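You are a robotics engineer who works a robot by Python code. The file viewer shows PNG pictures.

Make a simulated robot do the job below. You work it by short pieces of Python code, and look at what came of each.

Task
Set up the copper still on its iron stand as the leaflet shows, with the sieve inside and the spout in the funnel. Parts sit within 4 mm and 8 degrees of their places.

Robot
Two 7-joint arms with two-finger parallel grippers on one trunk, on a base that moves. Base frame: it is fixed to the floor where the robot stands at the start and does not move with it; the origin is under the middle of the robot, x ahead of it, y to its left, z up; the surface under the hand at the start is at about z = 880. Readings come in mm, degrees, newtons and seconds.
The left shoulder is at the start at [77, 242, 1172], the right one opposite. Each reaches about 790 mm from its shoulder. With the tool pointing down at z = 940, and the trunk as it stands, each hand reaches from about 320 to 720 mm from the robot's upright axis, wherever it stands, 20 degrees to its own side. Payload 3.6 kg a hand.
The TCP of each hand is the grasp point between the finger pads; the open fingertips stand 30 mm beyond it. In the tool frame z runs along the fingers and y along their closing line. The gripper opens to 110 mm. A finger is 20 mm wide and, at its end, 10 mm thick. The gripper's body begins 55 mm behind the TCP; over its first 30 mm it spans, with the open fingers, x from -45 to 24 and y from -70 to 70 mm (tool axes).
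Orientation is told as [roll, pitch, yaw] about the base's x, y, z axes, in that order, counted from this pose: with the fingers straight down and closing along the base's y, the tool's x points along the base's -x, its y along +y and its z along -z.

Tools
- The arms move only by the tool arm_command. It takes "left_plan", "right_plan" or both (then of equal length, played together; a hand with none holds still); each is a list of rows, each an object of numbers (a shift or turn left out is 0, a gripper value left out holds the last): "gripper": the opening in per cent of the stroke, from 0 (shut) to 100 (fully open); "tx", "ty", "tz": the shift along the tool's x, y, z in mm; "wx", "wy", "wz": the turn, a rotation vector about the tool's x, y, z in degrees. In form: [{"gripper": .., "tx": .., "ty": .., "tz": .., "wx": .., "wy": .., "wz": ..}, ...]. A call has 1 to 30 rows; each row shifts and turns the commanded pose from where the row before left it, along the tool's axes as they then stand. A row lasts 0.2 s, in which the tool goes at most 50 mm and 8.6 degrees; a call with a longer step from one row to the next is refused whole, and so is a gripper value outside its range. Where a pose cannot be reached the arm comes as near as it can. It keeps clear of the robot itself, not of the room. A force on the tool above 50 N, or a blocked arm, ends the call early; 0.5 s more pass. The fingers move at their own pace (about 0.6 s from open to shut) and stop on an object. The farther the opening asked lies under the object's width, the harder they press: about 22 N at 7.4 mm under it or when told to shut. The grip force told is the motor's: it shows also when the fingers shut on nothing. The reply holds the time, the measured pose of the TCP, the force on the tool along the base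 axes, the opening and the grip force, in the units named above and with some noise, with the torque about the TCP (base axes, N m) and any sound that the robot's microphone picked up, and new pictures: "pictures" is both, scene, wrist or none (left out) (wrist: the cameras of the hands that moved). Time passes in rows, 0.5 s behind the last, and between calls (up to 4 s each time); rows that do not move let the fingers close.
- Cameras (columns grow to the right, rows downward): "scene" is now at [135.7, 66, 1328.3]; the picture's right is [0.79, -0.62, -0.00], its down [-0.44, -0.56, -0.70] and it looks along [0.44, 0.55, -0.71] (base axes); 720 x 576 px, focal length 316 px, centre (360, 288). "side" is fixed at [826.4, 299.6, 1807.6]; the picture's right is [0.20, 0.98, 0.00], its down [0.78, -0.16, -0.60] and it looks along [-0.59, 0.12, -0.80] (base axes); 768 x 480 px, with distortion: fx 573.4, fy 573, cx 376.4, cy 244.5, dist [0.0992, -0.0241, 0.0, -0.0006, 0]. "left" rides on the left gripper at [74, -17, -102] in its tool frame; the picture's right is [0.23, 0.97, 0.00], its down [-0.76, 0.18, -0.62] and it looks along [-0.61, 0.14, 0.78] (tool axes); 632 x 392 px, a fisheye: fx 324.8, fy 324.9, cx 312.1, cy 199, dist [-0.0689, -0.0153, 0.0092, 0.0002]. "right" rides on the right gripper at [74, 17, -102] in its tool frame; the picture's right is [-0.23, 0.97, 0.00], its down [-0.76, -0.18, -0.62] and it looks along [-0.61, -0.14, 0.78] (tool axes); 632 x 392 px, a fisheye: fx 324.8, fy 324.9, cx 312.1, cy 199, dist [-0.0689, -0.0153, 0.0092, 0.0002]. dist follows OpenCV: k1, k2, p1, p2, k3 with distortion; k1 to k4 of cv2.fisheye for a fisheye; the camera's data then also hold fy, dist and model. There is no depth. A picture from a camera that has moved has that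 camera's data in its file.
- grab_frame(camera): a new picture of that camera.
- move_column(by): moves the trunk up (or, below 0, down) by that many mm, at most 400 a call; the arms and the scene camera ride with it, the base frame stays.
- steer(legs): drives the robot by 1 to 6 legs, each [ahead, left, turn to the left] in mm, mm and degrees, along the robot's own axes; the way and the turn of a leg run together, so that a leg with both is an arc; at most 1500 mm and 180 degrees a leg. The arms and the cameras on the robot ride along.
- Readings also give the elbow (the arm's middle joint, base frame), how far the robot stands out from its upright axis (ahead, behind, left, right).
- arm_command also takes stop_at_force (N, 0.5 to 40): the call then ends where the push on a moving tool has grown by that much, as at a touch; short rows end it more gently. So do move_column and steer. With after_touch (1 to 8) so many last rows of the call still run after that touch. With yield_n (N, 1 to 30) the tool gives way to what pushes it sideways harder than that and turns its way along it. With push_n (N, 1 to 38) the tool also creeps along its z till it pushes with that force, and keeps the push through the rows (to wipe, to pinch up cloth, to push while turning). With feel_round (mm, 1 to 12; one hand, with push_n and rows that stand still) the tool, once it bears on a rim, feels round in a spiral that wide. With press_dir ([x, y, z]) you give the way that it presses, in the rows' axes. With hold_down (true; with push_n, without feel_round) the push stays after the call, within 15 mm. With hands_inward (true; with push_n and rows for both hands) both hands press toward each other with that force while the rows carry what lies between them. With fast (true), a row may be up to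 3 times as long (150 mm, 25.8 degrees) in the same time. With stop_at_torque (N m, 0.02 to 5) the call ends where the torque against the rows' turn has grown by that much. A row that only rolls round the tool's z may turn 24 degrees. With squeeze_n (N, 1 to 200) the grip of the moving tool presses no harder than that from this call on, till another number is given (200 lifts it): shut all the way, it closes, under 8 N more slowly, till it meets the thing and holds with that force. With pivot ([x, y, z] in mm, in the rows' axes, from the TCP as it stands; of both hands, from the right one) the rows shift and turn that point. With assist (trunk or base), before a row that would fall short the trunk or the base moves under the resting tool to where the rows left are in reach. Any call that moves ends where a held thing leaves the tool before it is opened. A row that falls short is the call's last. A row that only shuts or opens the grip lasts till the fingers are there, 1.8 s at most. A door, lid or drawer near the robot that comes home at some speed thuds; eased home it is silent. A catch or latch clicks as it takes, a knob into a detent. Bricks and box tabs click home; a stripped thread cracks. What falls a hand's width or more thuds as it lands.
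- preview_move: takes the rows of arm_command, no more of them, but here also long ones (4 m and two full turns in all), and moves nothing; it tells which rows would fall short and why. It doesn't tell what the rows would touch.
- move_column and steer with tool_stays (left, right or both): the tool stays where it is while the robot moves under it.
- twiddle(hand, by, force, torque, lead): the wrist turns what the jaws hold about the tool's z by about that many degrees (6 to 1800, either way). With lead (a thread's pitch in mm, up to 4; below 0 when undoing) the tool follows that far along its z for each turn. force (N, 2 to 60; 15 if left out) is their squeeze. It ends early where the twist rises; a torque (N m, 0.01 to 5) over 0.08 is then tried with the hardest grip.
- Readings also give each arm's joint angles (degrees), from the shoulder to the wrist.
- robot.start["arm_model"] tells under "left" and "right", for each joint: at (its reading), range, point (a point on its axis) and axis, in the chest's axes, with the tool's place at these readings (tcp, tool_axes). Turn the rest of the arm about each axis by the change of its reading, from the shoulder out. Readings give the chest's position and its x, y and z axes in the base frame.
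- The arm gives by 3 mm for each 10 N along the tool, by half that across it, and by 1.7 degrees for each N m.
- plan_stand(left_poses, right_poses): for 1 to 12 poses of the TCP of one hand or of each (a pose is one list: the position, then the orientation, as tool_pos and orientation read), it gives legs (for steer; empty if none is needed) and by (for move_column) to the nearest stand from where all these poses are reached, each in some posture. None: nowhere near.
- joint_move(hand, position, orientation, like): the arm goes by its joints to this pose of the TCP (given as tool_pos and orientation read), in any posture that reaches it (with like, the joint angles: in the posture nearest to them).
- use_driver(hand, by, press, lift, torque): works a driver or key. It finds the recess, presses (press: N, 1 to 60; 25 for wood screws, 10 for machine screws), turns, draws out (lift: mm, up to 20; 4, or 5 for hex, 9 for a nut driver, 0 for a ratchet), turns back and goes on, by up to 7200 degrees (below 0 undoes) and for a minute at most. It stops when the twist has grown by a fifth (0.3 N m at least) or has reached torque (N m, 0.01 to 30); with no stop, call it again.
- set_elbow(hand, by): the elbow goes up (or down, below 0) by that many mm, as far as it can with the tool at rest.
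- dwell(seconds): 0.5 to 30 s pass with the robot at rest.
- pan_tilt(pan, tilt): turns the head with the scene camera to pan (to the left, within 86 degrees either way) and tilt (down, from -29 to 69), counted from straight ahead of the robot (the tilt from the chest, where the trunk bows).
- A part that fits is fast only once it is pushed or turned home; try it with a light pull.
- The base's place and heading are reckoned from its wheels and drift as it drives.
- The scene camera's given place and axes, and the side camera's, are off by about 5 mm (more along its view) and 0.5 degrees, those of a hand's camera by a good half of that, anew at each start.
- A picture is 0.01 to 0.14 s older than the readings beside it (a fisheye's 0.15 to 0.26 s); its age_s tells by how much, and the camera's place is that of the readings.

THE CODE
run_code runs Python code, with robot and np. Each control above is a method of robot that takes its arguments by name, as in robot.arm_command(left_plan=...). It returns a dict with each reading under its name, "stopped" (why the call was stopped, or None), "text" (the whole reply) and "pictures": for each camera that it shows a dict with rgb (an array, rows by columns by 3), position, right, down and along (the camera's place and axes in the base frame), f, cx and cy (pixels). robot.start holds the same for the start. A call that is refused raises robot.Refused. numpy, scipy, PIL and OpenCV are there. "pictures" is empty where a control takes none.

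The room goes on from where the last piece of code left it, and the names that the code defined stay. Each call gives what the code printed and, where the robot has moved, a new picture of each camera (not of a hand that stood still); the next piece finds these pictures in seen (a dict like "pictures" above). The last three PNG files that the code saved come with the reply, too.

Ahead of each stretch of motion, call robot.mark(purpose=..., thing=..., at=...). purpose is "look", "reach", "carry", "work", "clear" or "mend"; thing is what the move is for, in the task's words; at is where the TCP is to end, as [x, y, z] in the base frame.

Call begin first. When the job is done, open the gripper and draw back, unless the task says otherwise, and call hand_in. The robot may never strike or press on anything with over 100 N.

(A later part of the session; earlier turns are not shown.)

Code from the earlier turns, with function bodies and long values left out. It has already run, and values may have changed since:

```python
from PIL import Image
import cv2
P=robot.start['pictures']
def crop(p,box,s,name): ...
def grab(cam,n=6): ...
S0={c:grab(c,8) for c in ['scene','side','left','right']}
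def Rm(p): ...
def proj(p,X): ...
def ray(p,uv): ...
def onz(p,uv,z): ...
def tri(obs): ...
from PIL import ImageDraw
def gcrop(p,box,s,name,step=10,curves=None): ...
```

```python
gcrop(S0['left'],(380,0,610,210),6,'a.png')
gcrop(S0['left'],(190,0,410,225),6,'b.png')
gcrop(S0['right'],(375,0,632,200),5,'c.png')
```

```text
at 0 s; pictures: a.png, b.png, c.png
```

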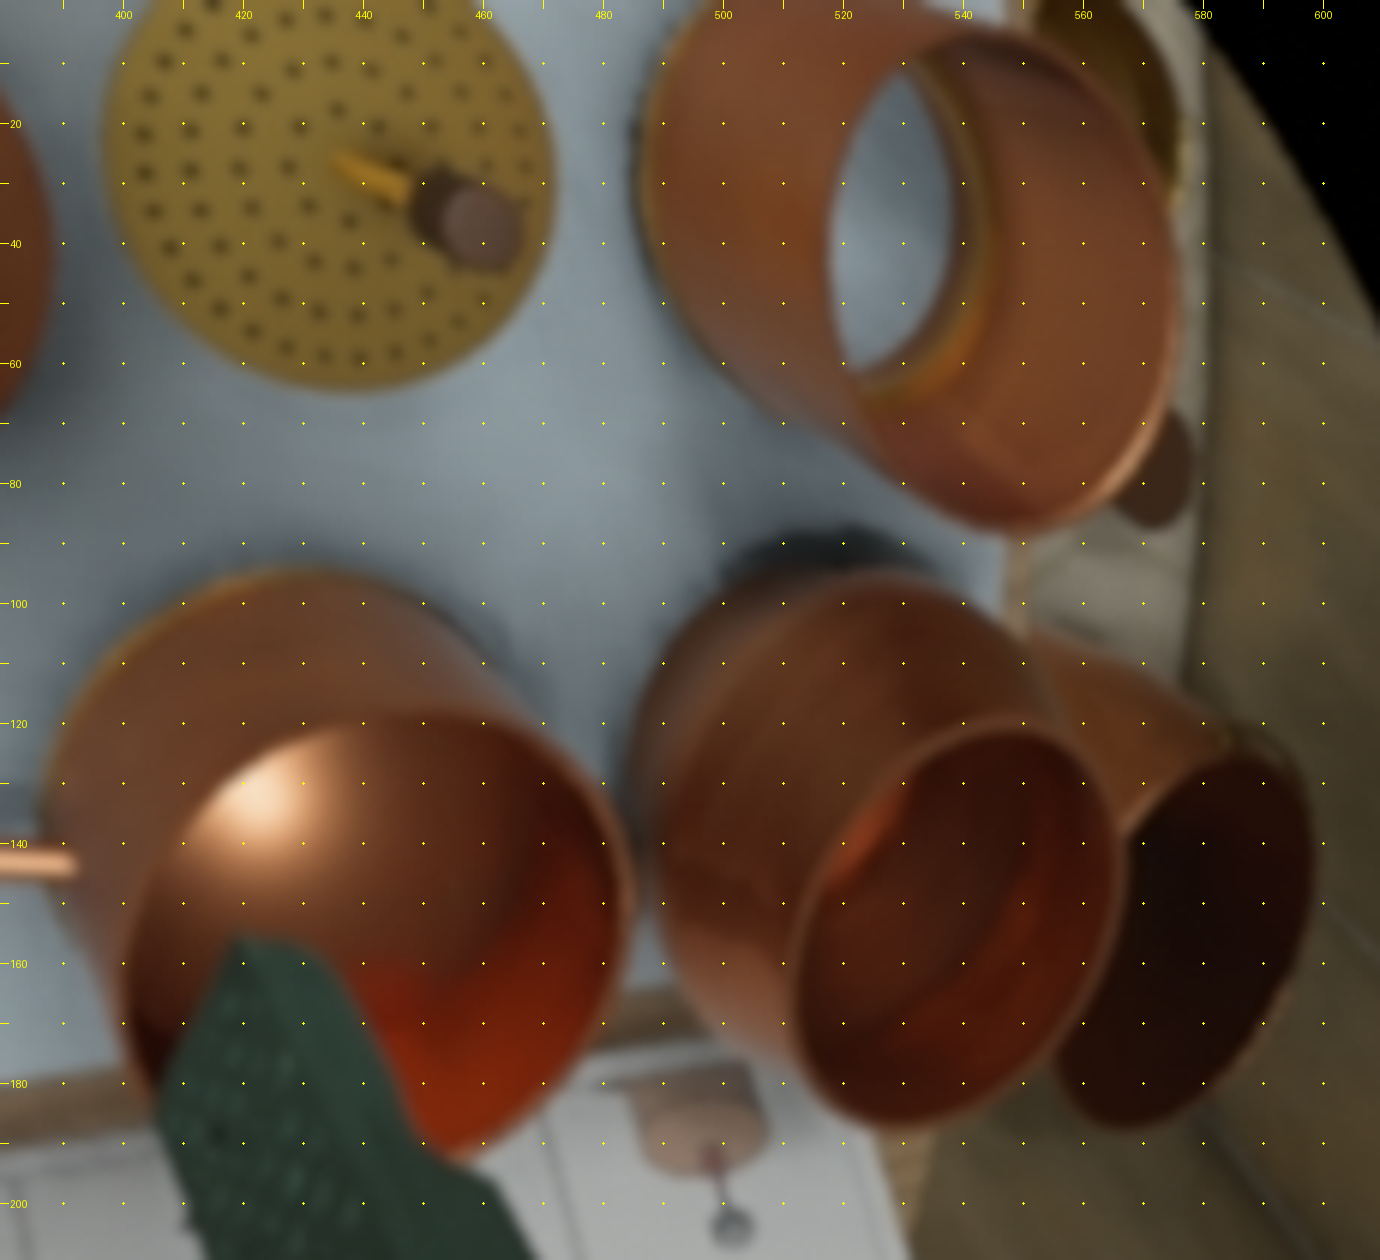

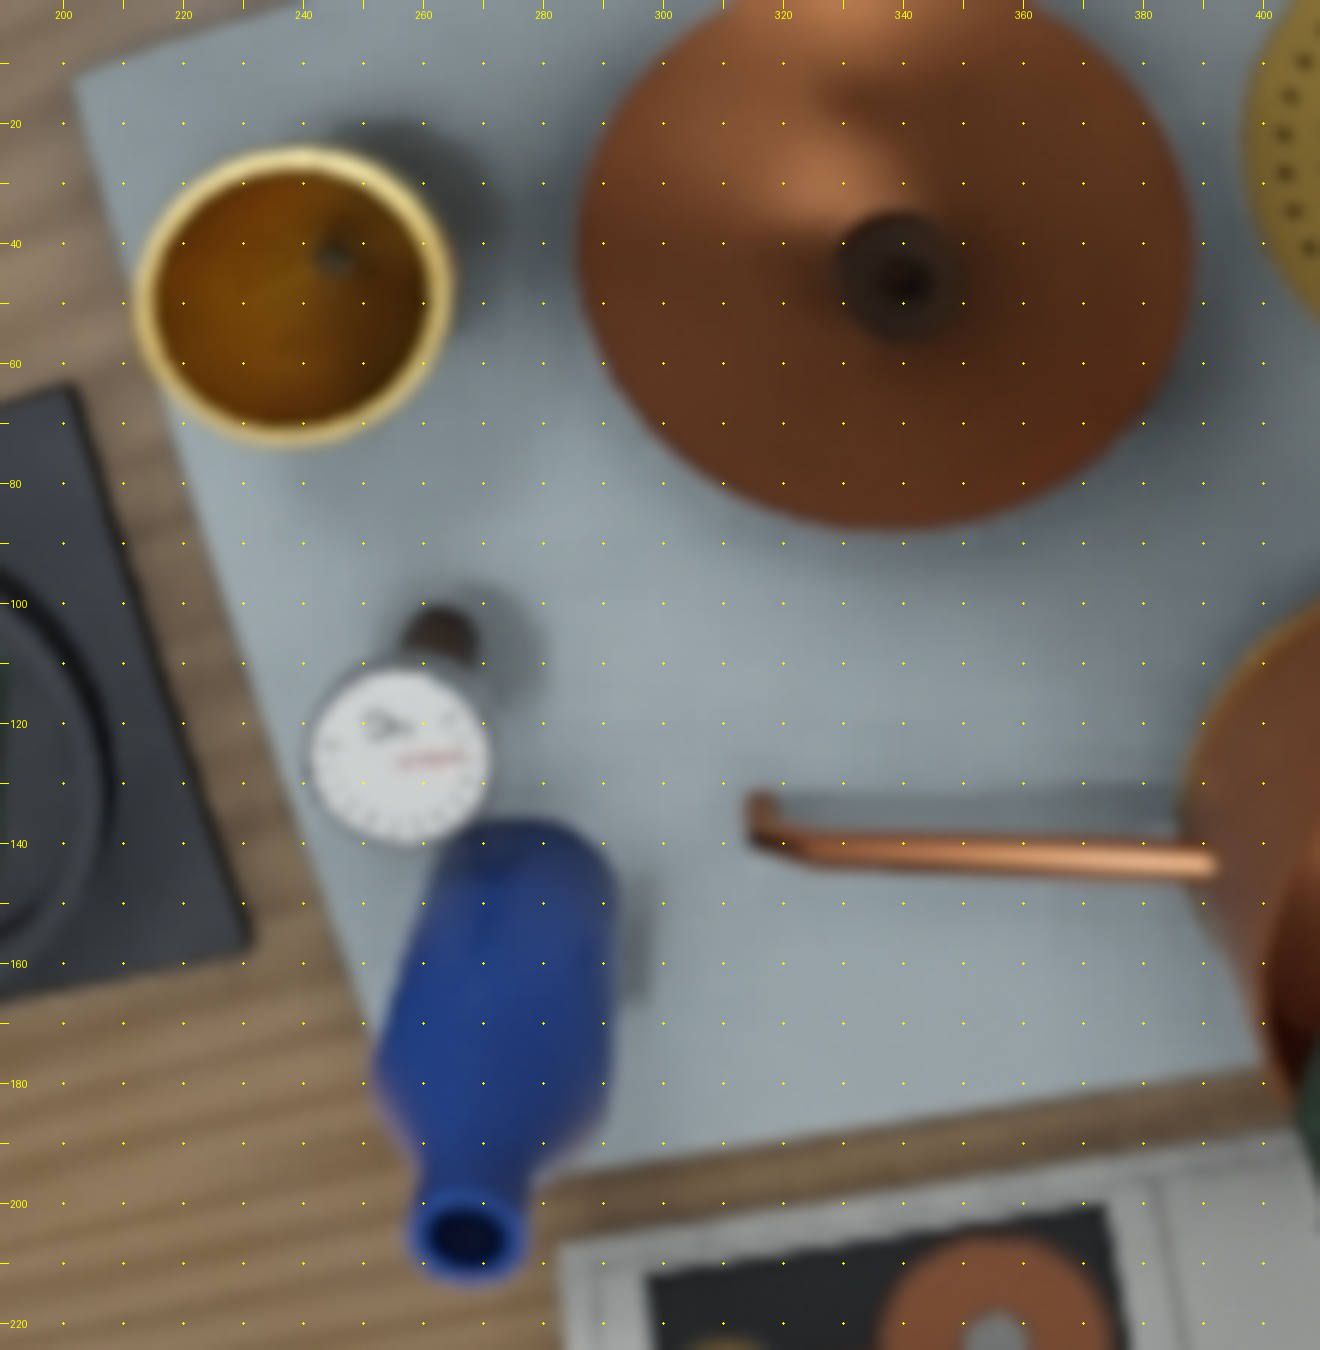

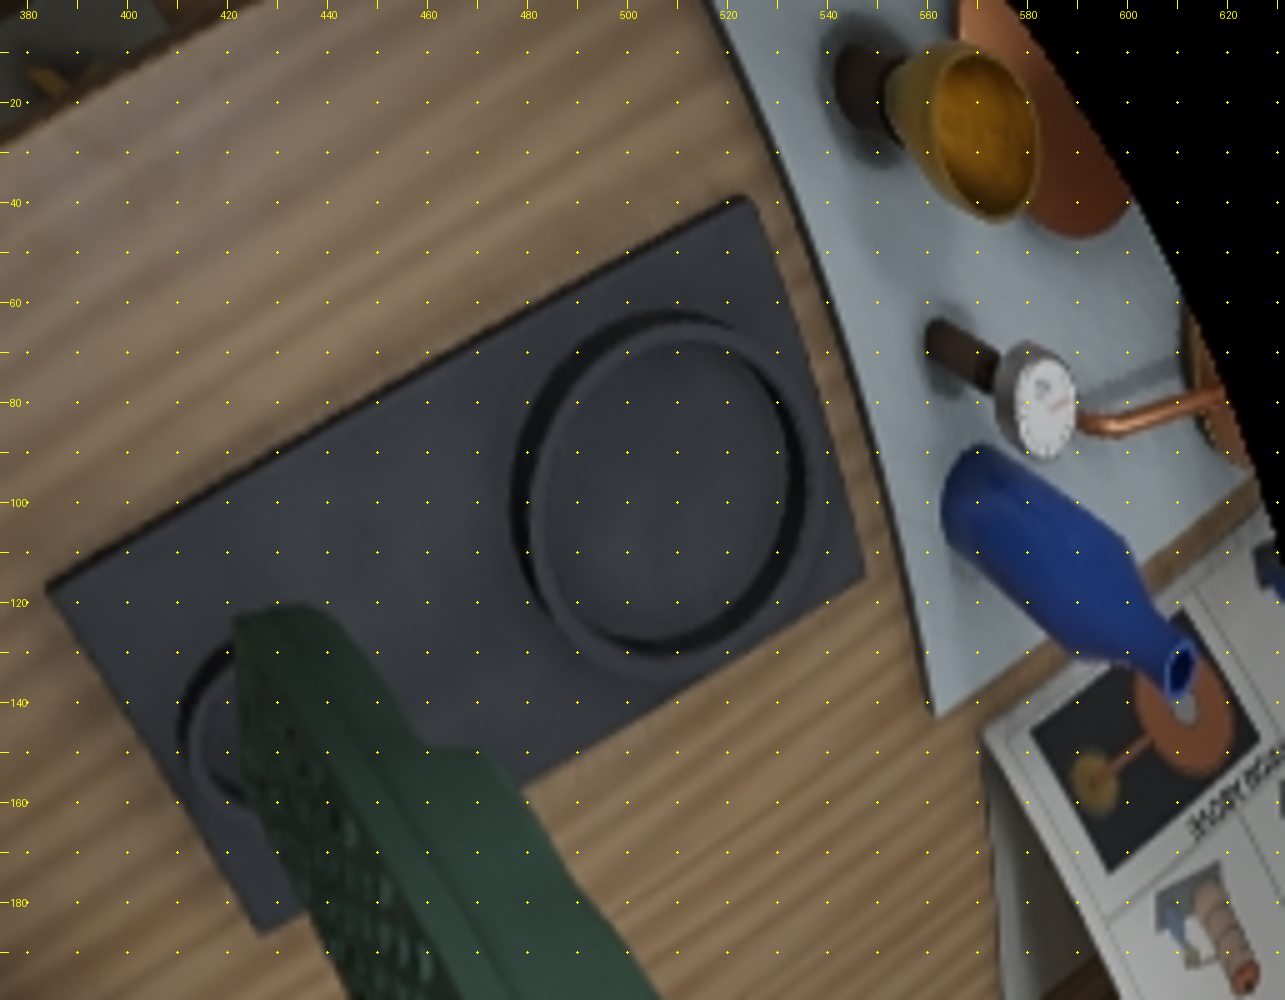

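```python
from scipy.optimize import least_squares
from scipy.spatial.transform import Rotation as Rot
def cv(b,xy): 
    xy=np.array(xy,float); return np.array(b[:2])+xy/b[2]-.5
sa,sb,sc=(130,155,8),(245,180,7),(355,260,7)
da,db,dc=(480,175,6),(330,230,6),(195,340,6)
la,lb,rc=(380,0,6),(190,0,6),(375,0,5)
PTS={
'A':{'scene':cv(sc,(43,394)),'side':cv(dc,(934,52)),'left':cv(lb,(70,388)),'right':cv(rc,(750,203))},
'B':{'scene':cv(sc,(277,47)),'side':cv(dc,(1231,466)),'left':cv(lb,(247,943)),'right':cv(rc,(866,577))},
'C':{'scene':cv(sc,(1241,374)),'right':cv(rc,(260,937))},
'D':{'scene':cv(sc,(1149,845)),'side':cv(dc,(66,589)),'right':cv(rc,(48,593))},
'M1':{'scene':cv(sb,(606,1126)),'side':cv(db,(54,513)),'left':cv(lb,(75,80))},
'M2':{'scene':cv(sb,(1079,442)),'side':cv(db,(681,1338)),'right':cv(rc,(937,716))},
'dial':{'scene':cv(sb,(736,511)),'side':cv(db,(475,705)),'left':cv(lb,(400,757)),'right':cv(rc,(1044,408))},
'mouth':{'scene':cv(sb,(849,185)),'side':cv(db,(664,799)),'left':cv(lb,(468,1238)),'right':cv(rc,(1180,668))},
'funnel':{'scene':cv(sb,(527,727)),'side':cv(db,(291,447)),'left':cv(lb,(293,298)),'right':cv(rc,(986,133))},
'lidhole':{'scene':cv(sb,(253,596)),'side':cv(db,(625,367)),'left':cv(lb,(905,283))},
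'sknob':{'scene':cv(sa,(732,634)),'side':cv(db,(951,89)),'left':cv(la,(482,230))},
'sbase':{'scene':cv(sa,(815,866)),'side':cv(db,(918,223)),'left':cv(la,(338,160))},
'tip':{'scene':cv(sb,(644,505)),'side':cv(db,(753,830)),'left':cv(lb,(762,802))},
'root':{'scene':cv(sb,(398,312)),'side':cv(db,(1054,633)),'left':cv(lb,(1213,865))},
}
for k,o in PTS.items():
    X,e=tri([(S0[c],uv) for c,uv in o.items()]); print(k,X.round(1),[list(a) for a in e])
def adj(p,x):
    q=dict(p); R=Rm(p)
    q['position']=p['position']+np.array(x[:3])@R
    R2=Rot.from_rotvec(np.radians(x[3:6])).as_matrix().T@R
    q['right'],q['down'],q['along']=R2; return q
cams=['scene','side','left','right']; names=list(PTS)
sig={'scene':[4,4,6,.4,.4,.4],'side':[4,4,6,.4,.4,.4],'left':[2,2,2.5,.25,.25,.25],'right':[2,2,2.5,.25,.25,.25]}
def res(x):
    C={c:adj(S0[c],x[6*i:6*i+6]) for i,c in enumerate(cams)}
    r=[x[6*i:6*i+6]/np.array(sig[c]) for i,c in enumerate(cams)]
    for j,k in enumerate(names):
        for c,uv in PTS[k].items(): r.append((proj(C[c],x[24+3*j:27+3*j])[0]-uv)/.4)
    return np.concatenate(r)
x0=np.concatenate([np.zeros(24)]+[tri([(S0[c],uv) for c,uv in PTS[k].items()])[0] for k in names])
s=least_squares(res,x0,loss='soft_l1'); print(s.cost, np.abs(s.fun[24:]).max())
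OFF={c:s.x[6*i:6*i+6] for i,c in enumerate(cams)}
C0={c:adj(S0[c],OFF[c]) for c in cams}
for c in cams: print(c,OFF[c].round(2))
W={k:s.x[24+3*j:27+3*j] for j,k in enumerate(names)}
for k in W: print(k,W[k].round(1))
```

```text
A [364.7 344.8 891.2] [[np.float64(3.5), np.float64(1.4)], [np.float64(-0.7), np.float64(-1.5)], [np.float64(2.7), np.float64(2.6)], [np.float64(1.0), np.float64(-2.6)]]
B [499.5 402.7 892.5] [[np.float64(3.4), np.float64(2.3)], [np.float64(-0.9), np.float64(-2.9)], [np.float64(3.5), np.float64(4.0)], [np.float64(0.7), np.float64(-1.8)]]
C [629.4 165.7 870.1] [[np.float64(1.2), np.float64(1.9)], [np.float64(2.1), np.float64(0.6)]]
D [472.7  99.6 891.2] [[np.float64(3.4), np.float64(1.6)], [np.float64(1.4), np.float64(-0.3)], [np.float64(1.7), np.float64(-1.0)]]
M1 [292.3 335.8 890.7] [[np.float64(2.7), np.float64(1.0)], [np.float64(-0.6), np.float64(-2.6)], [np.float64(3.1), np.float64(1.1)]]
M2 [567.6 461.7 888.1] [[np.float64(2.9), np.float64(1.5)], [np.float64(2.2), np.float64(-1.9)], [np.float64(1.1), np.float64(-0.6)]]
dial [411.  436.5 952.1] [[np.float64(3.5), np.float64(2.3)], [np.float64(-0.8), np.float64(-2.3)], [np.float64(3.6), np.float64(3.5)], [np.float64(1.0), np.float64(-1.7)]]
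mouth [ 474.   467.  1012.4] [[np.float64(3.6), np.float64(2.6)], [np.float64(-0.9), np.float64(-2.7)], [np.float64(4.3), np.float64(3.3)], [np.float64(0.9), np.float64(-1.0)]]
funnel [322.1 402.8 953.3] [[np.float64(3.6), np.float64(1.5)], [np.float64(-1.0), np.float64(-1.9)], [np.float64(3.8), np.float64(2.5)], [np.float64(0.8), np.float64(-1.7)]]
lidhole [300.9 509.  933.2] [[np.float64(3.1), np.float64(1.7)], [np.float64(-1.2), np.float64(-2.8)], [np.float64(4.7), np.float64(2.1)]]
sknob [241.3 625.2 963.4] [[np.float64(3.9), np.float64(2.4)], [np.float64(-1.2), np.float64(-2.6)], [np.float64(5.1), np.float64(2.4)]]
sbase [240.5 625.3 890. ] [[np.float64(3.7), np.float64(2.1)], [np.float64(-1.6), np.float64(-2.5)], [np.float64(5.3), np.float64(2.4)]]
tip [433.5 515.3 893. ] [[np.float64(3.3), np.float64(2.2)], [np.float64(-0.8), np.float64(-3.6)], [np.float64(4.3), np.float64(2.5)]]
root [406.6 608.3 926. ] [[np.float64(3.6), np.float64(2.1)], [np.float64(-0.8), np.float64(-3.2)], [np.float64(4.6), np.float64(1.9)]]
15.45793469945918 2.7941084018439
scene [ 2.87  1.22  2.17 -0.43  0.56  0.21]
side [-1.15 -0.49  4.36  0.02 -0.2  -0.36]
left [ 1.06  1.63  0.57 -0.25  0.17 -0.05]
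right [-0.87 -0.64 -1.03  0.13 -0.09 -0.08]
A [365.5 342.5 889.3]
B [500.6 400.4 891. ]
C [605.2 153.9 893.6]
D [471.8  95.9 890.3]
M1 [294.4 332.8 887.5]
M2 [566.1 455.7 887.8]
dial [411.8 434.1 950.6]
mouth [ 474.7  464.5 1011.4]
funnel [323.1 400.3 951.8]
lidhole [302.9 506.1 931.2]
sknob [243.6 620.9 963.4]
sbase [242.8 620.7 890. ]
tip [435.5 512.2 891.2]
root [408.4 604.6 925.7]
at 0 s; pictures: none, as the robot has not moved
```

```python
def circ(c,r,n=180):
    t=np.linspace(0,2*np.pi,n+1); return np.stack([c[0]+r*np.cos(t),c[1]+r*np.sin(t),np.full(n+1,c[2])],1)
def cres(x,obs):
    r=[]
    for p,uv in obs:
        X=onz(p,uv,x[2]); d=X[:,:2]-x[:2]; n=np.linalg.norm(d,axis=1)
        u=np.c_[d/n[:,None],np.zeros(len(n))]; t=np.c_[-u[:,1],u[:,0],u[:,2]]
        Q=np.array(x[:3])+u*x[3]; q=proj(p,Q); tq=proj(p,Q+t*.1)-q; tq/=np.linalg.norm(tq,axis=1)[:,None]
        e=np.atleast_2d(uv)-q; r.append(e[:,0]*tq[:,1]-e[:,1]*tq[:,0])
    return np.concatenate(r)
def fitc(obs,x0,fix=None):
    x0=np.array(x0,float); free=[i for i in range(4) if i not in (fix or [])]
    def f(y):
        x=x0.copy(); x[free]=y; return cres(x,obs)
    s=least_squares(f,x0[free],loss='soft_l1',f_scale=.5); x=x0.copy(); x[free]=s.x
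    return x,np.sqrt(np.mean(s.fun**2))
sc0,sd0,lf0,rt0=[C0[c] for c in cams]
F={}
def go(n,obs,x0,fix=None):
    F[n],e=fitc(obs,x0,fix); print(n,F[n].round(1),round(e,2))
go('col',[(sc0,cv(sa,[(93,510),(250,365),(400,340),(581,415),(240,592),(130,567)])),(sd0,cv(da,[(340,72),(190,195),(567,235),(420,356),(480,118)])),(lf0,cv(la,[(990,25),(1181,290),(1015,540),(820,250)]))],[200,730,970,55])
go('pot',[(sc0,cv(sa,[(572,210),(820,93),(968,155),(720,271)])),(sd0,cv(da,[(720,369),(555,485),(964,565),(805,686)])),(lf0,cv(la,[(1010,715),(1130,870),(900,1138),(788,1000)]))],[330,790,980,55])
go('head',[(sc0,cv(sb,[(48,155),(270,42),(433,125),(220,237)])),(sd0,cv(da,[(330,623),(143,775),(587,835),(400,1001)])),(lf0,cv(la,[(430,705),(635,900),(460,1163),(122,990)]))],[390,660,970,55])
go('lid',[(sc0,cv(sb,[(45,715),(310,540),(240,853),(470,605)])),(sd0,cv(db,[(415,425),(605,256),(822,440),(630,607)])),(lf0,cv(lb,[(576,250),(1197,260),(895,535)]))],[303,506,900,58])
go('sieve',[(sc0,cv(sa,[(600,905),(870,735),(1026,830),(770,1002)])),(sd0,cv(db,[(748,215),(890,88),(1087,235),(935,362)])),(lf0,cv(la,[(100,140),(558,185),(350,395)]))],[243,621,890,50])
go('funnel',[(sc0,cv(sb,[(412,732),(535,645),(643,722),(525,808)])),(sd0,cv(db,[(192,447),(290,360),(391,447),(291,533)])),(lf0,cv(lb,[(133,300),(295,146),(455,292),(290,449)]))],[323,400,952,27])
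go('dial',[(sc0,cv(sb,[(668,511),(737,466),(804,511),(736,558)])),(sd0,cv(db,[(406,705),(475,642),(545,705),(475,769)])),(lf0,cv(lb,[(309,757),(400,668),(492,757),(400,846)]))],[412,434,951,17])
go('mouth',[(sc0,cv(sb,[(807,185),(849,161),(892,185),(849,210)])),(sd0,cv(db,[(618,799),(664,756),(710,799),(664,843)])),(lf0,cv(lb,[(407,1238),(528,1238),(468,1286)]))],[475,464,1011,11])
go('ring1',[(sc0,cv(sc,[(218,262),(400,124),(638,305),(450,434),(530,156),(280,157)])),(sd0,cv(dc,[(643,390),(855,185),(1050,385),(840,581)])),(rt0,cv(rc,[(805,480),(655,657),(690,338),(545,520)]))],[450,320,903,50])
go('ring2',[(sc0,cv(sc,[(925,468),(1015,409),(1166,528),(1075,594)])),(sd0,cv(dc,[(212,745),(340,612),(432,710)]))],[527,165,903,25])
go('botbase',[(sc0,cv(sb,[(845,586),(915,552),(800,578)])),(sd0,cv(db,[(540,1000),(625,1079),(700,1035),(570,1058)])),(lf0,cv(lb,[(525,817),(600,850),(470,828)])),(rt0,cv(rc,[(941,505),(975,445)]))],[475,464,887,23],fix=[2])
cs=[circ(F[k],F[k][3]) for k in F]
gcrop(sc0,(130,155,540,390),3.3,'a.png',0,cs)
gcrop(sd0,(195,175,660,480),3,'b.png',0,cs)
gcrop(lf0,(60,0,610,230),2.6,'c.png',0,cs)
```

```text
col [192.4 740.3 974.1  57.7] 0.42
pot [331.8 798.9 984.1  55.8] 0.53
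head [392.3 662.7 967.6  59.5] 0.4
lid [303.1 506.3 897.9  62.3] 0.2
sieve [243.6 620.7 892.1  53.6] 0.18
funnel [323.1 400.3 953.   28.7] 0.38
dial [411.8 434.1 950.9  18.7] 0.39
mouth [ 475.   464.4 1011.7   11.4] 0.15
ring1 [461.6 303.5 903.5  54.2] 0.25
ring2 [523.6 161.  902.7  27.2] 0.11
botbase [475.5 464.3 887.   22.6] 0.36
at 0 s; pictures: a.png, b.png, c.png
```

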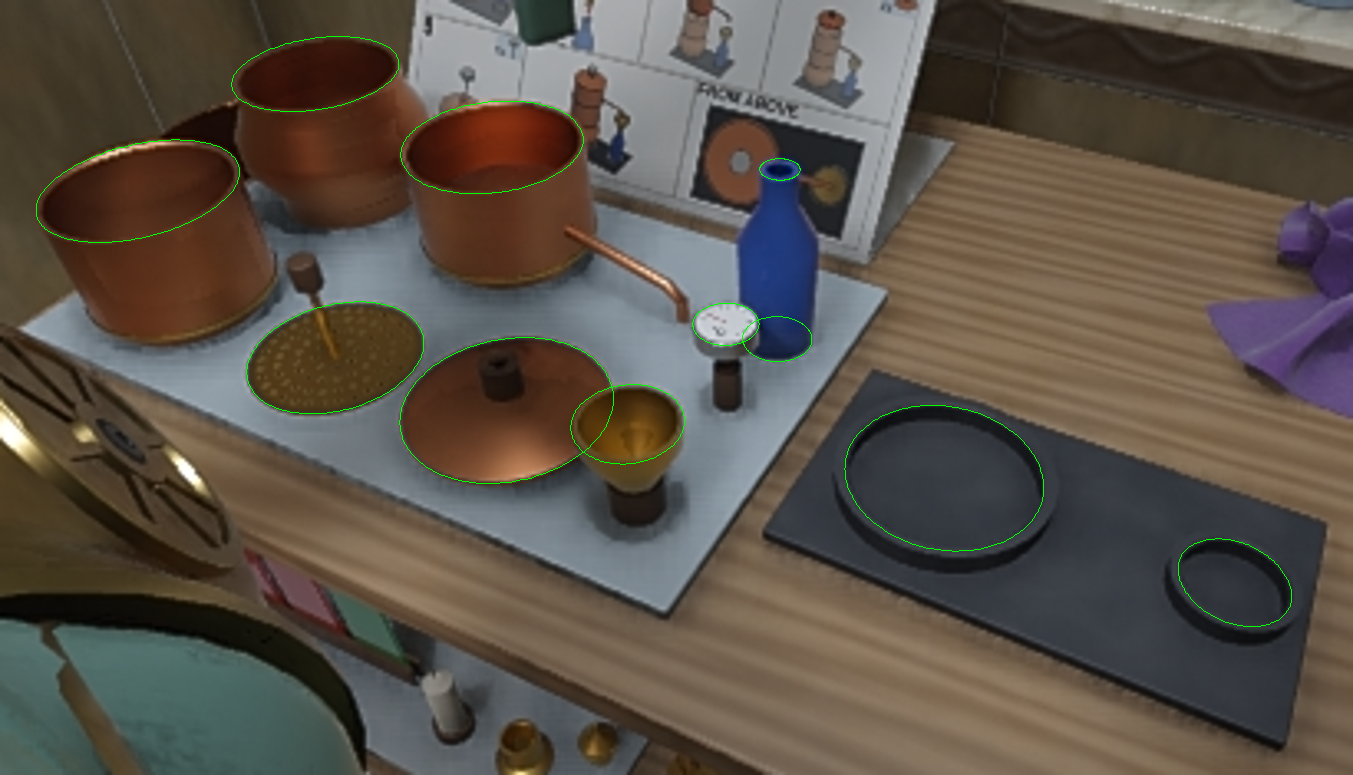

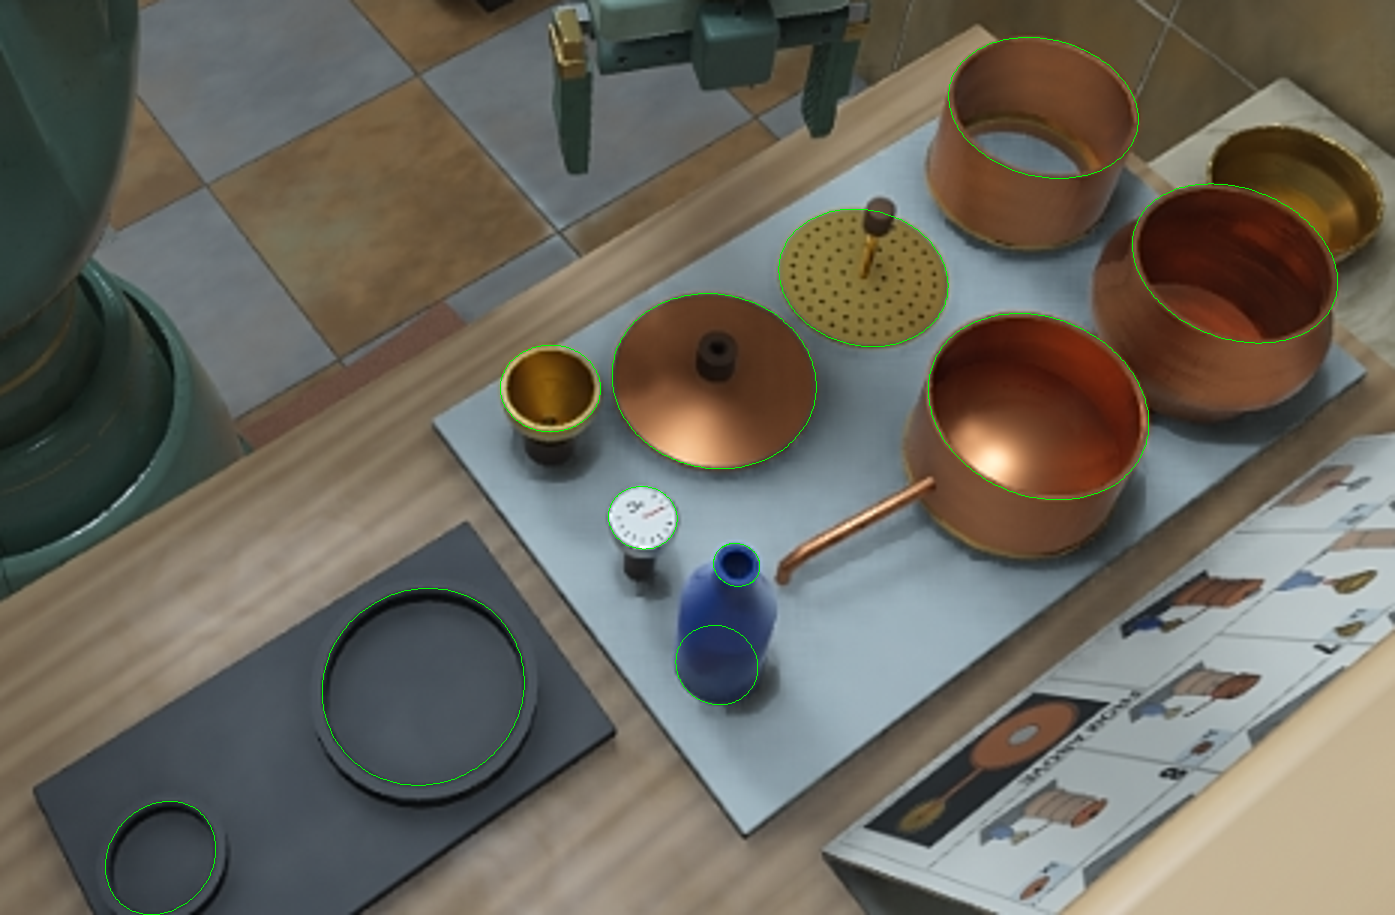

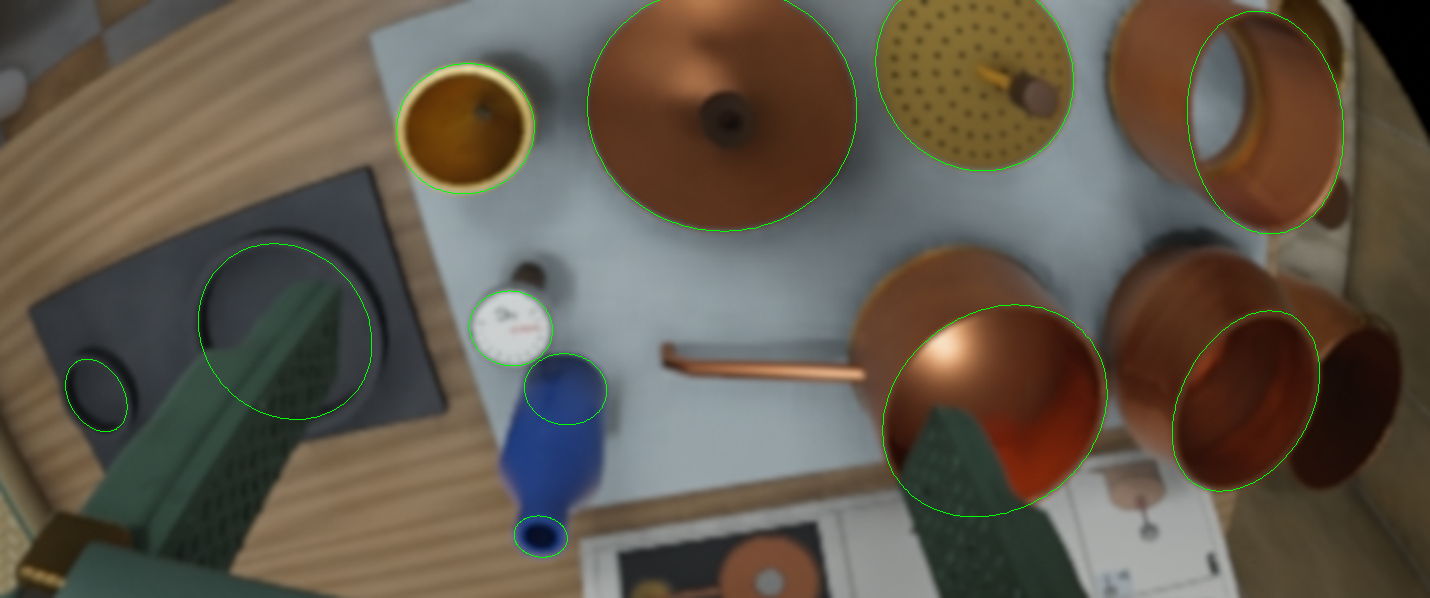

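```python
def merid(p,c,zr,rr,s=6):
    # picture resampled on the upright plane through the axis, facing the camera
    v=np.array(c[:2])-p['position'][:2]; v/=np.linalg.norm(v); t=np.array([v[1],-v[0]])
    a=np.arange(-rr,rr,1/s); z=np.arange(zr[1],zr[0],-1/s); A,Z=np.meshgrid(a,z)
    X=np.stack([c[0]+A*t[0],c[1]+A*t[1],Z],-1).reshape(-1,3); q=proj(p,X).astype(np.float32)
    return cv2.remap(p['rgb'],q[:,0].reshape(A.shape),q[:,1].reshape(A.shape),cv2.INTER_CUBIC)
def env(c,obs,zs):
    out=[]
    for z in zs:
        out.append([np.linalg.norm(onz(p,uv,z)[:,:2]-c[:2],axis=1).min() for p,uv in obs])
    return np.array(out)
def dens(pts,n=10):
    pts=np.array(pts,float); return np.concatenate([np.linspace(a,b,n) for a,b in zip(pts[:-1],pts[1:])])
obs=[(sc0,cv(sa,dens([(572,210),(576,260),(568,320),(578,385),(610,432),(680,480),(715,530),(790,556),(900,538),(990,495)]))),
(sc0,cv(sa,dens([(968,155),(976,190),(1003,225),(1035,275)]))),
(sd0,cv(da,dens([(565,435),(510,475),(478,540),(473,600),(488,670)]))),
(sd0,cv(da,dens([(964,565),(955,630),(956,690),(920,760),(840,808),(780,825),(720,842),(640,835),(595,815)]))),
(lf0,cv(la,dens([(1050,705),(980,610),(880,568),(780,585),(690,640),(645,730),(640,820),(680,960),(740,1040),(810,1095)])))]
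zs=np.arange(887,986,4)
for z,r in zip(zs,env(F['pot'],obs,zs)): print(z,r.round(1))
# bands and feet of column and head
go('colband',[(sc0,cv(sa,[(400,835),(672,665),(600,770),(500,815),(260,808)])),(sd0,cv(da,[(141,340),(340,499),(200,445),(450,470)])),(lf0,cv(la,[(640,170),(660,60),(690,330)]))],[192,740,897,60])
go('headband',[(sc0,cv(sb,[(250,432),(100,365),(400,395),(461,300)])),(sd0,cv(da,[(94,890),(340,1114),(180,1045),(470,1080)])),(lf0,cv(la,[(305,565),(130,630),(42,790),(430,600)]))],[392,662,897,60])
gcrop(sc0,(195,160,265,230),14,'a.png',0)
gcrop(sd0,(550,228,645,320),11,'b.png',0)
gcrop(sc0,(250,70,435,240),7,'c.png',0)
for n,uv in [('leafTR',(429.5,92.5)),('leafBR',(392,234))]:
    print(n,onz(sc0,uv,883))
print(tri([(sc0,np.array((392,234.))),(sd0,np.array((469,458.)))]))
```

```text
887 [ 43.2 126.   50.3  48.7  41.8]
891 [ 49.2 119.4  51.3  51.2  44.6]
895 [ 50.5 112.9  52.5  52.9  47.4]
899 [ 51.5 106.7  53.7  54.6  50.2]
903 [ 52.4 100.6  55.1  56.3  53. ]
907 [54.2 94.8 56.6 57.9 55.3]
911 [56.6 89.4 58.1 59.6 56.5]
915 [59.1 84.3 59.6 61.3 57.7]
919 [61.6 79.6 61.  62.9 59. ]
923 [64.1 75.6 62.5 64.6 60.1]
927 [66.6 72.1 64.  66.  61.3]
931 [67.4 69.4 65.3 67.  62.5]
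935 [68.2 67.4 66.1 68.  63. ]
939 [67.7 66.1 66.5 68.5 63. ]
943 [66.9 64.8 66.5 67.4 62.3]
947 [66.2 63.6 65.8 66.  61.5]
951 [65.2 62.3 64.5 64.6 60.7]
955 [63.3 60.8 63.2 63.2 59.9]
959 [61.5 59.1 61.9 61.9 59.1]
963 [59.6 57.4 60.6 60.8 58.5]
967 [57.8 55.9 59.5 59.8 58.1]
971 [56.7 55.4 58.6 58.7 58.1]
975 [55.7 55.5 57.9 57.7 57.9]
979 [54.7 55.6 57.3 56.6 57.1]
983 [53.6 55.8 57.  55.5 56.7]
colband [191.3 739.8 897.2  57. ] 0.22
headband [391.7 661.6 898.6  61.1] 0.57
leafTR [[1538.0640928 1250.2964318  883.       ]]
leafBR [[581.81655934 493.38984392 883.        ]]
(array([580.71499918, 493.12127117, 883.98516843]), [array([-0.2, -0.1]), array([-0.3,  0.3])])
at 0 s; pictures: a.png, b.png, c.png
```

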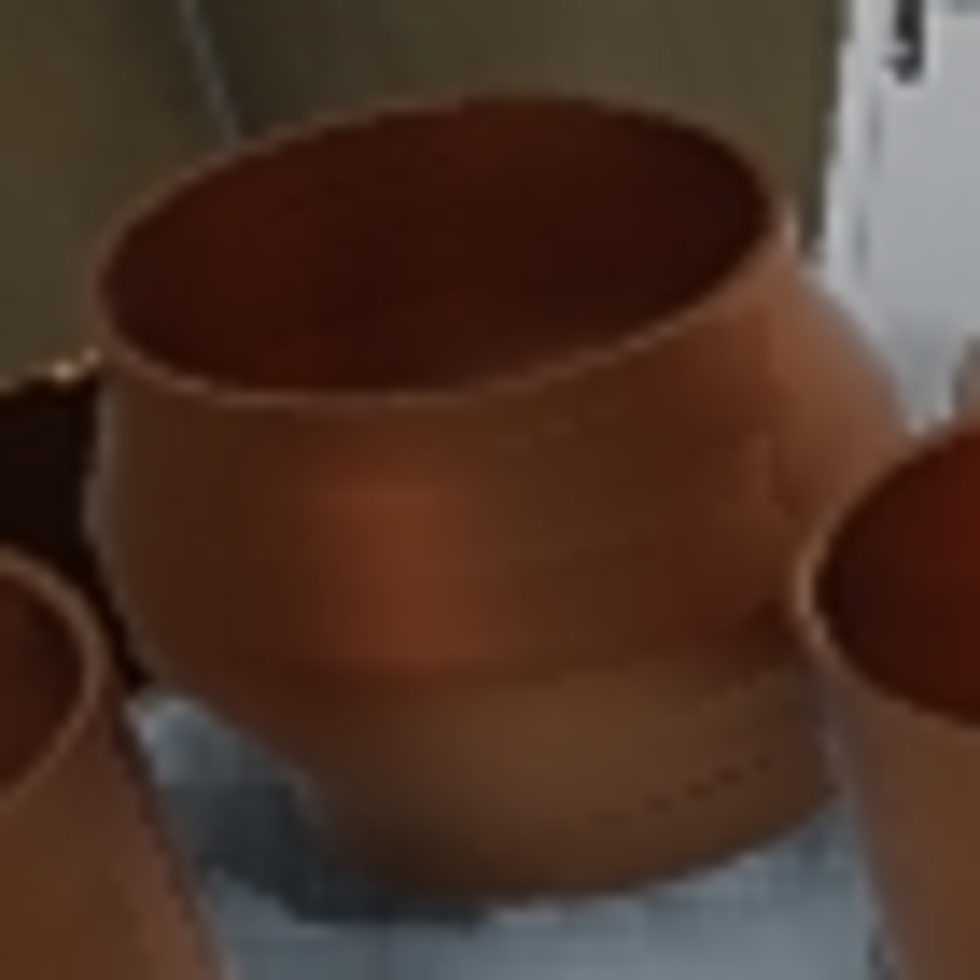

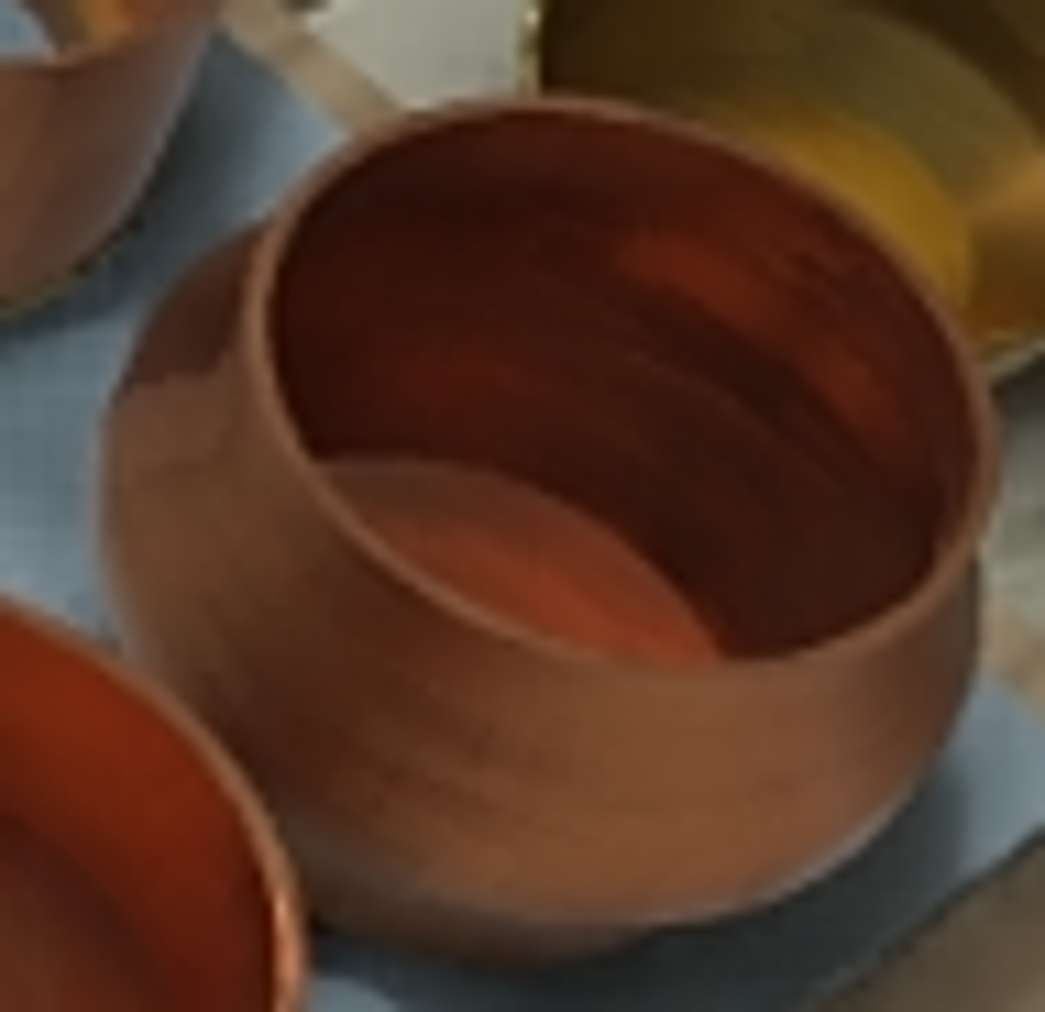

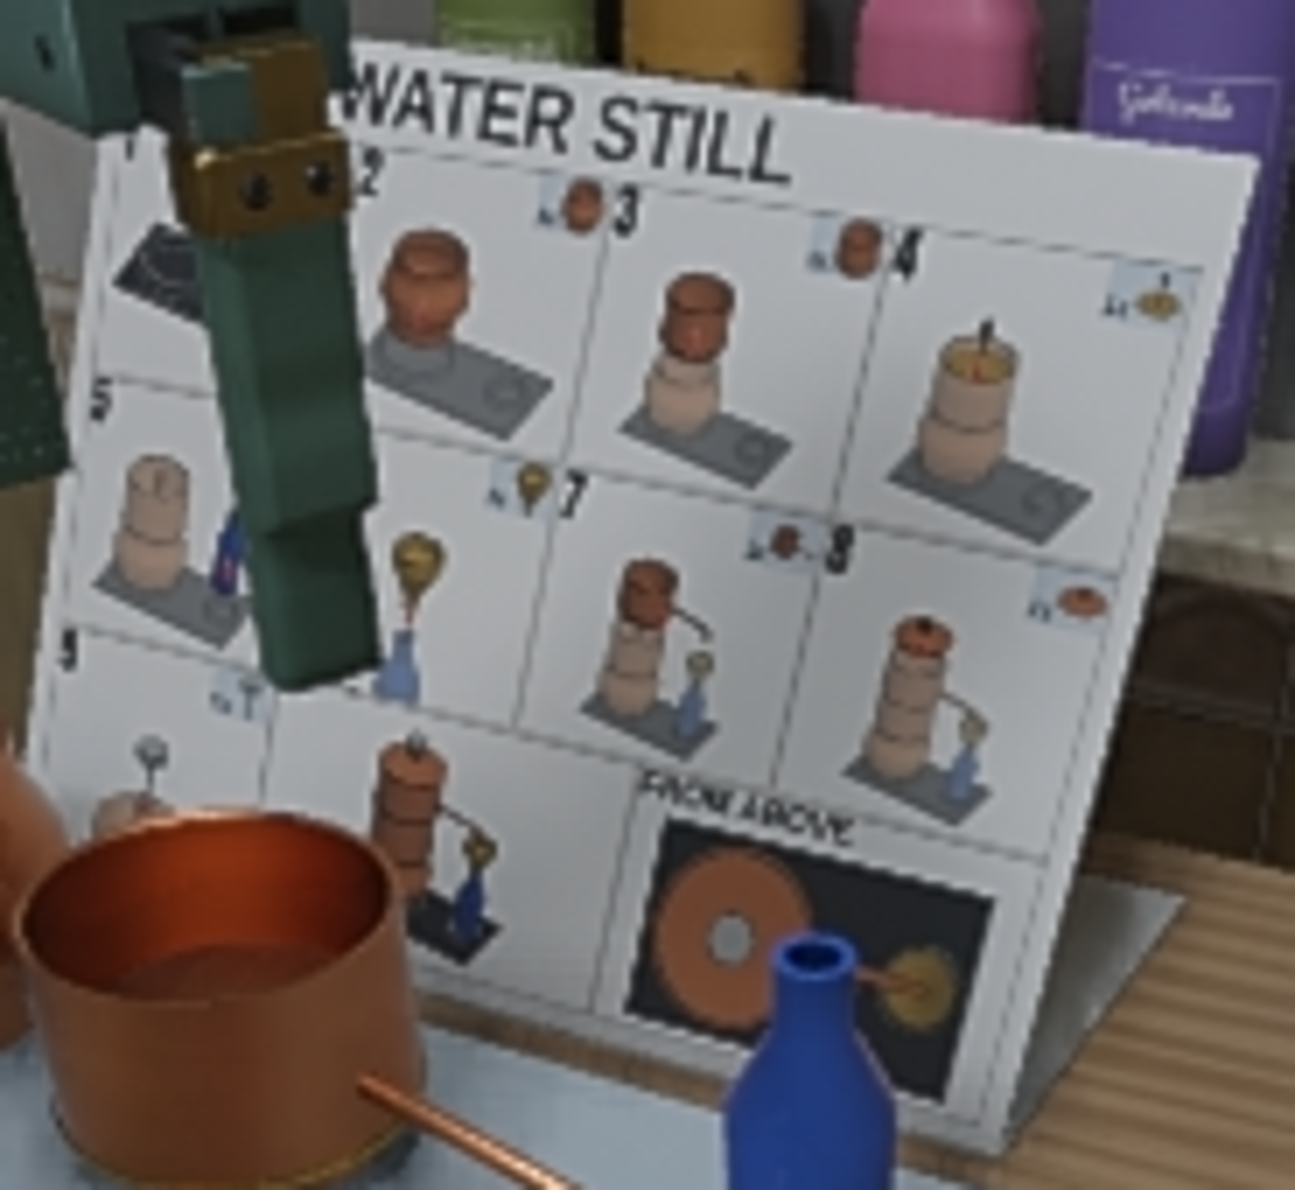

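```python
from scipy.spatial.transform import Slerp
R0=np.diag([-1.,1,-1])
def RofE(e): return Rot.from_euler('xyz',e,degrees=True).as_matrix()@R0
def EofR(R): return Rot.from_matrix(R@R0).as_euler('xyz',degrees=True)
ST={'r':robot.start}
def meas(r=None):
    r=r or ST['r']; return np.array(r['left_tool_pos'],float),RofE(r['left_orientation'])
ST['cmd']=meas()
def rows_from(poses,start,grips=None):
    p,R=start; rows=[]
    for i,(q,Q) in enumerate(poses):
        t=R.T@(q-p); w=np.degrees(Rot.from_matrix(R.T@Q).as_rotvec())
        row=dict(tx=t[0],ty=t[1],tz=t[2],wx=w[0],wy=w[1],wz=w[2]); row={k:round(float(v),3) for k,v in row.items()}
        if grips is not None and grips[i] is not None: row['gripper']=float(np.clip(grips[i]/1.1,0,100))
        rows.append(row); p,R=q,Q
    return rows
def path(wps,start=None,v=40,w=7,blend=40,nmin=2):
    # smooth way through (position, orientation) waypoints with rounded corners and eased ends
    start=start or ST['cmd']; Ps=[start[0]]; Rs=[start[1]]
    for p,e in wps:
        Ps.append(np.array(p,float)); Rs.append(Rs[-1] if e is None else (np.array(e) if np.ndim(e)==2 else RofE(e)))
    Ps=np.array(Ps); rv=np.array([np.degrees(Rot.from_matrix(R@Rs[0].T).as_rotvec()) for R in Rs])*v/w
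    Q=np.c_[Ps,rv]; nrm=lambda d:np.maximum(np.linalg.norm(d[...,:3],axis=-1),np.linalg.norm(d[...,3:],axis=-1))
    pts=[Q[0]]
    for i in range(1,len(Q)-1):
        a,b=Q[i-1]-Q[i],Q[i+1]-Q[i]; la_,lb_=nrm(a),nrm(b)
        A=Q[i]+a*min(.5,blend/max(la_,1e-6)); B=Q[i]+b*min(.5,blend/max(lb_,1e-6))
        for t in np.linspace(0,1,15): pts.append((1-t)**2*A+2*t*(1-t)*Q[i]+t*t*B)
    pts.append(Q[-1]); pts=np.array(pts); s=np.r_[0,np.cumsum(nrm(np.diff(pts,axis=0)))]; L=s[-1]
    n=nmin
    while True:
        k=np.arange(n); sp=np.minimum(np.minimum((k+1)/3,(n-k)/3.5),1)
        if sp.sum()*v>=L: break
        n+=1
    ss=np.cumsum(sp)/sp.sum()*L
    X=np.stack([np.interp(ss,s,pts[:,j]) for j in range(6)],1)
    return [(x[:3],Rot.from_rotvec(np.radians(x[3:]*w/v)).as_matrix()@Rs[0]) for x in X]
def show(r):
    print('t',r['time_s'],'stop',r['stopped'],'| pos',r['left_tool_pos'],r['left_orientation'],'| F',r['left_wrist_force'],'M',r['left_moment'],'| grip',r['left_grip_width'],r['left_finger_force'],'| q',r['left_joint angles'],'elbow',r['left_elbow'])
    ex={k:v for k,v in r.items() if k not in robot.start and k!='pictures'}
    if ex: print('   ',ex)
def run(poses,grip=None,hold=0,gfrac=1.0,**kw):
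    poses=list(poses)+[poses[-1]]*hold; n=len(poses); grips=None
    if grip is not None:
        if np.ndim(grip)==0:
            grips=[None]*n; grips[0]=grip
        else: grips=list(grip)+[None]*(n-len(grip))
    r=robot.arm_command(left_plan=rows_from(poses,ST['cmd'],grips),**kw); ST['r']=r
    ST['cmd']=meas(r) if (r['stopped'] or 'push_n' in kw or 'yield_n' in kw) else poses[-1]
    show(r); print('    aim',poses[-1][0].round(1),EofR(poses[-1][1]).round(1)); return r
def prev(wps,start=None):
    poses=[(np.array(p,float),RofE(e)) for p,e in wps]
    r=robot.preview_move(left_plan=rows_from(poses,start or ST['cmd'])); print(r['text'])
def ydir(psi): return np.array([-np.sin(np.radians(psi)),np.cos(np.radians(psi)),0])
pot=F['pot'][:3]; ring1=F['ring1'][:3]; ring2=F['ring2'][:3]; Z=np.array([0,0,1.])
print(RofE([-13,0,-25])[:,2],ydir(-25))
for psi in (-25,-10):
  for roll in (-13,0):
    g=pot-ydir(psi)*55-Z*5; e=[roll,0,psi]; t=g-pot+np.r_[ring1[:2],988]
    print(psi,roll,g); prev([(g+Z*90,e),(g,e),(g+Z*160,e),(t+Z*160,e),(t,e)])
print(robot.plan_stand(left_poses=[list(pot-ydir(-25)*55-Z*5)+[-13,0,-25],list(pot-ydir(-25)*55+Z*120)+[-13,0,-25],[461,303,1260,0,0,0],[523,161,1000,0,0,0]]))
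```

```text
[-0.09506842 -0.20387489 -0.97437006] [0.42261826 0.90630779 0.        ]
-25 -13 [308.55866613 749.03221165 979.1359991 ]
left hand would fall short: row 1, 3, 4 (row 1: joint 5 at its end (1 is at the shoulder); short by 6.0 mm and 1.0 degrees; another posture of the arm reaches the last pose; with assist the robot looks for a place from which the rows are in reach)
-25 0 [308.55866613 749.03221165 979.1359991 ]
every row is in reach
-10 -13 [322.25202075 744.71471352 979.1359991 ]
left hand would fall short: row 1, 3, 4 (row 1: joint 5 at its end (1 is at the shoulder); short by 8.0 mm and 0.0 degrees; another posture of the arm reaches the last pose; with assist the robot looks for a place from which the rows are in reach)
-10 0 [322.25202075 744.71471352 979.1359991 ]
every row is in reach
{'stopped': None, 'text': 'legs: [[0.0, 150.0, 0.0], [0.0, 0.0, -15.0]]\nby: 0.0', 'legs': [[0.0, 150.0, 0.0], [0.0, 0.0, -15.0]], 'by': 0.0, 'pictures': {}}
at 0 s; pictures: scene, side
```

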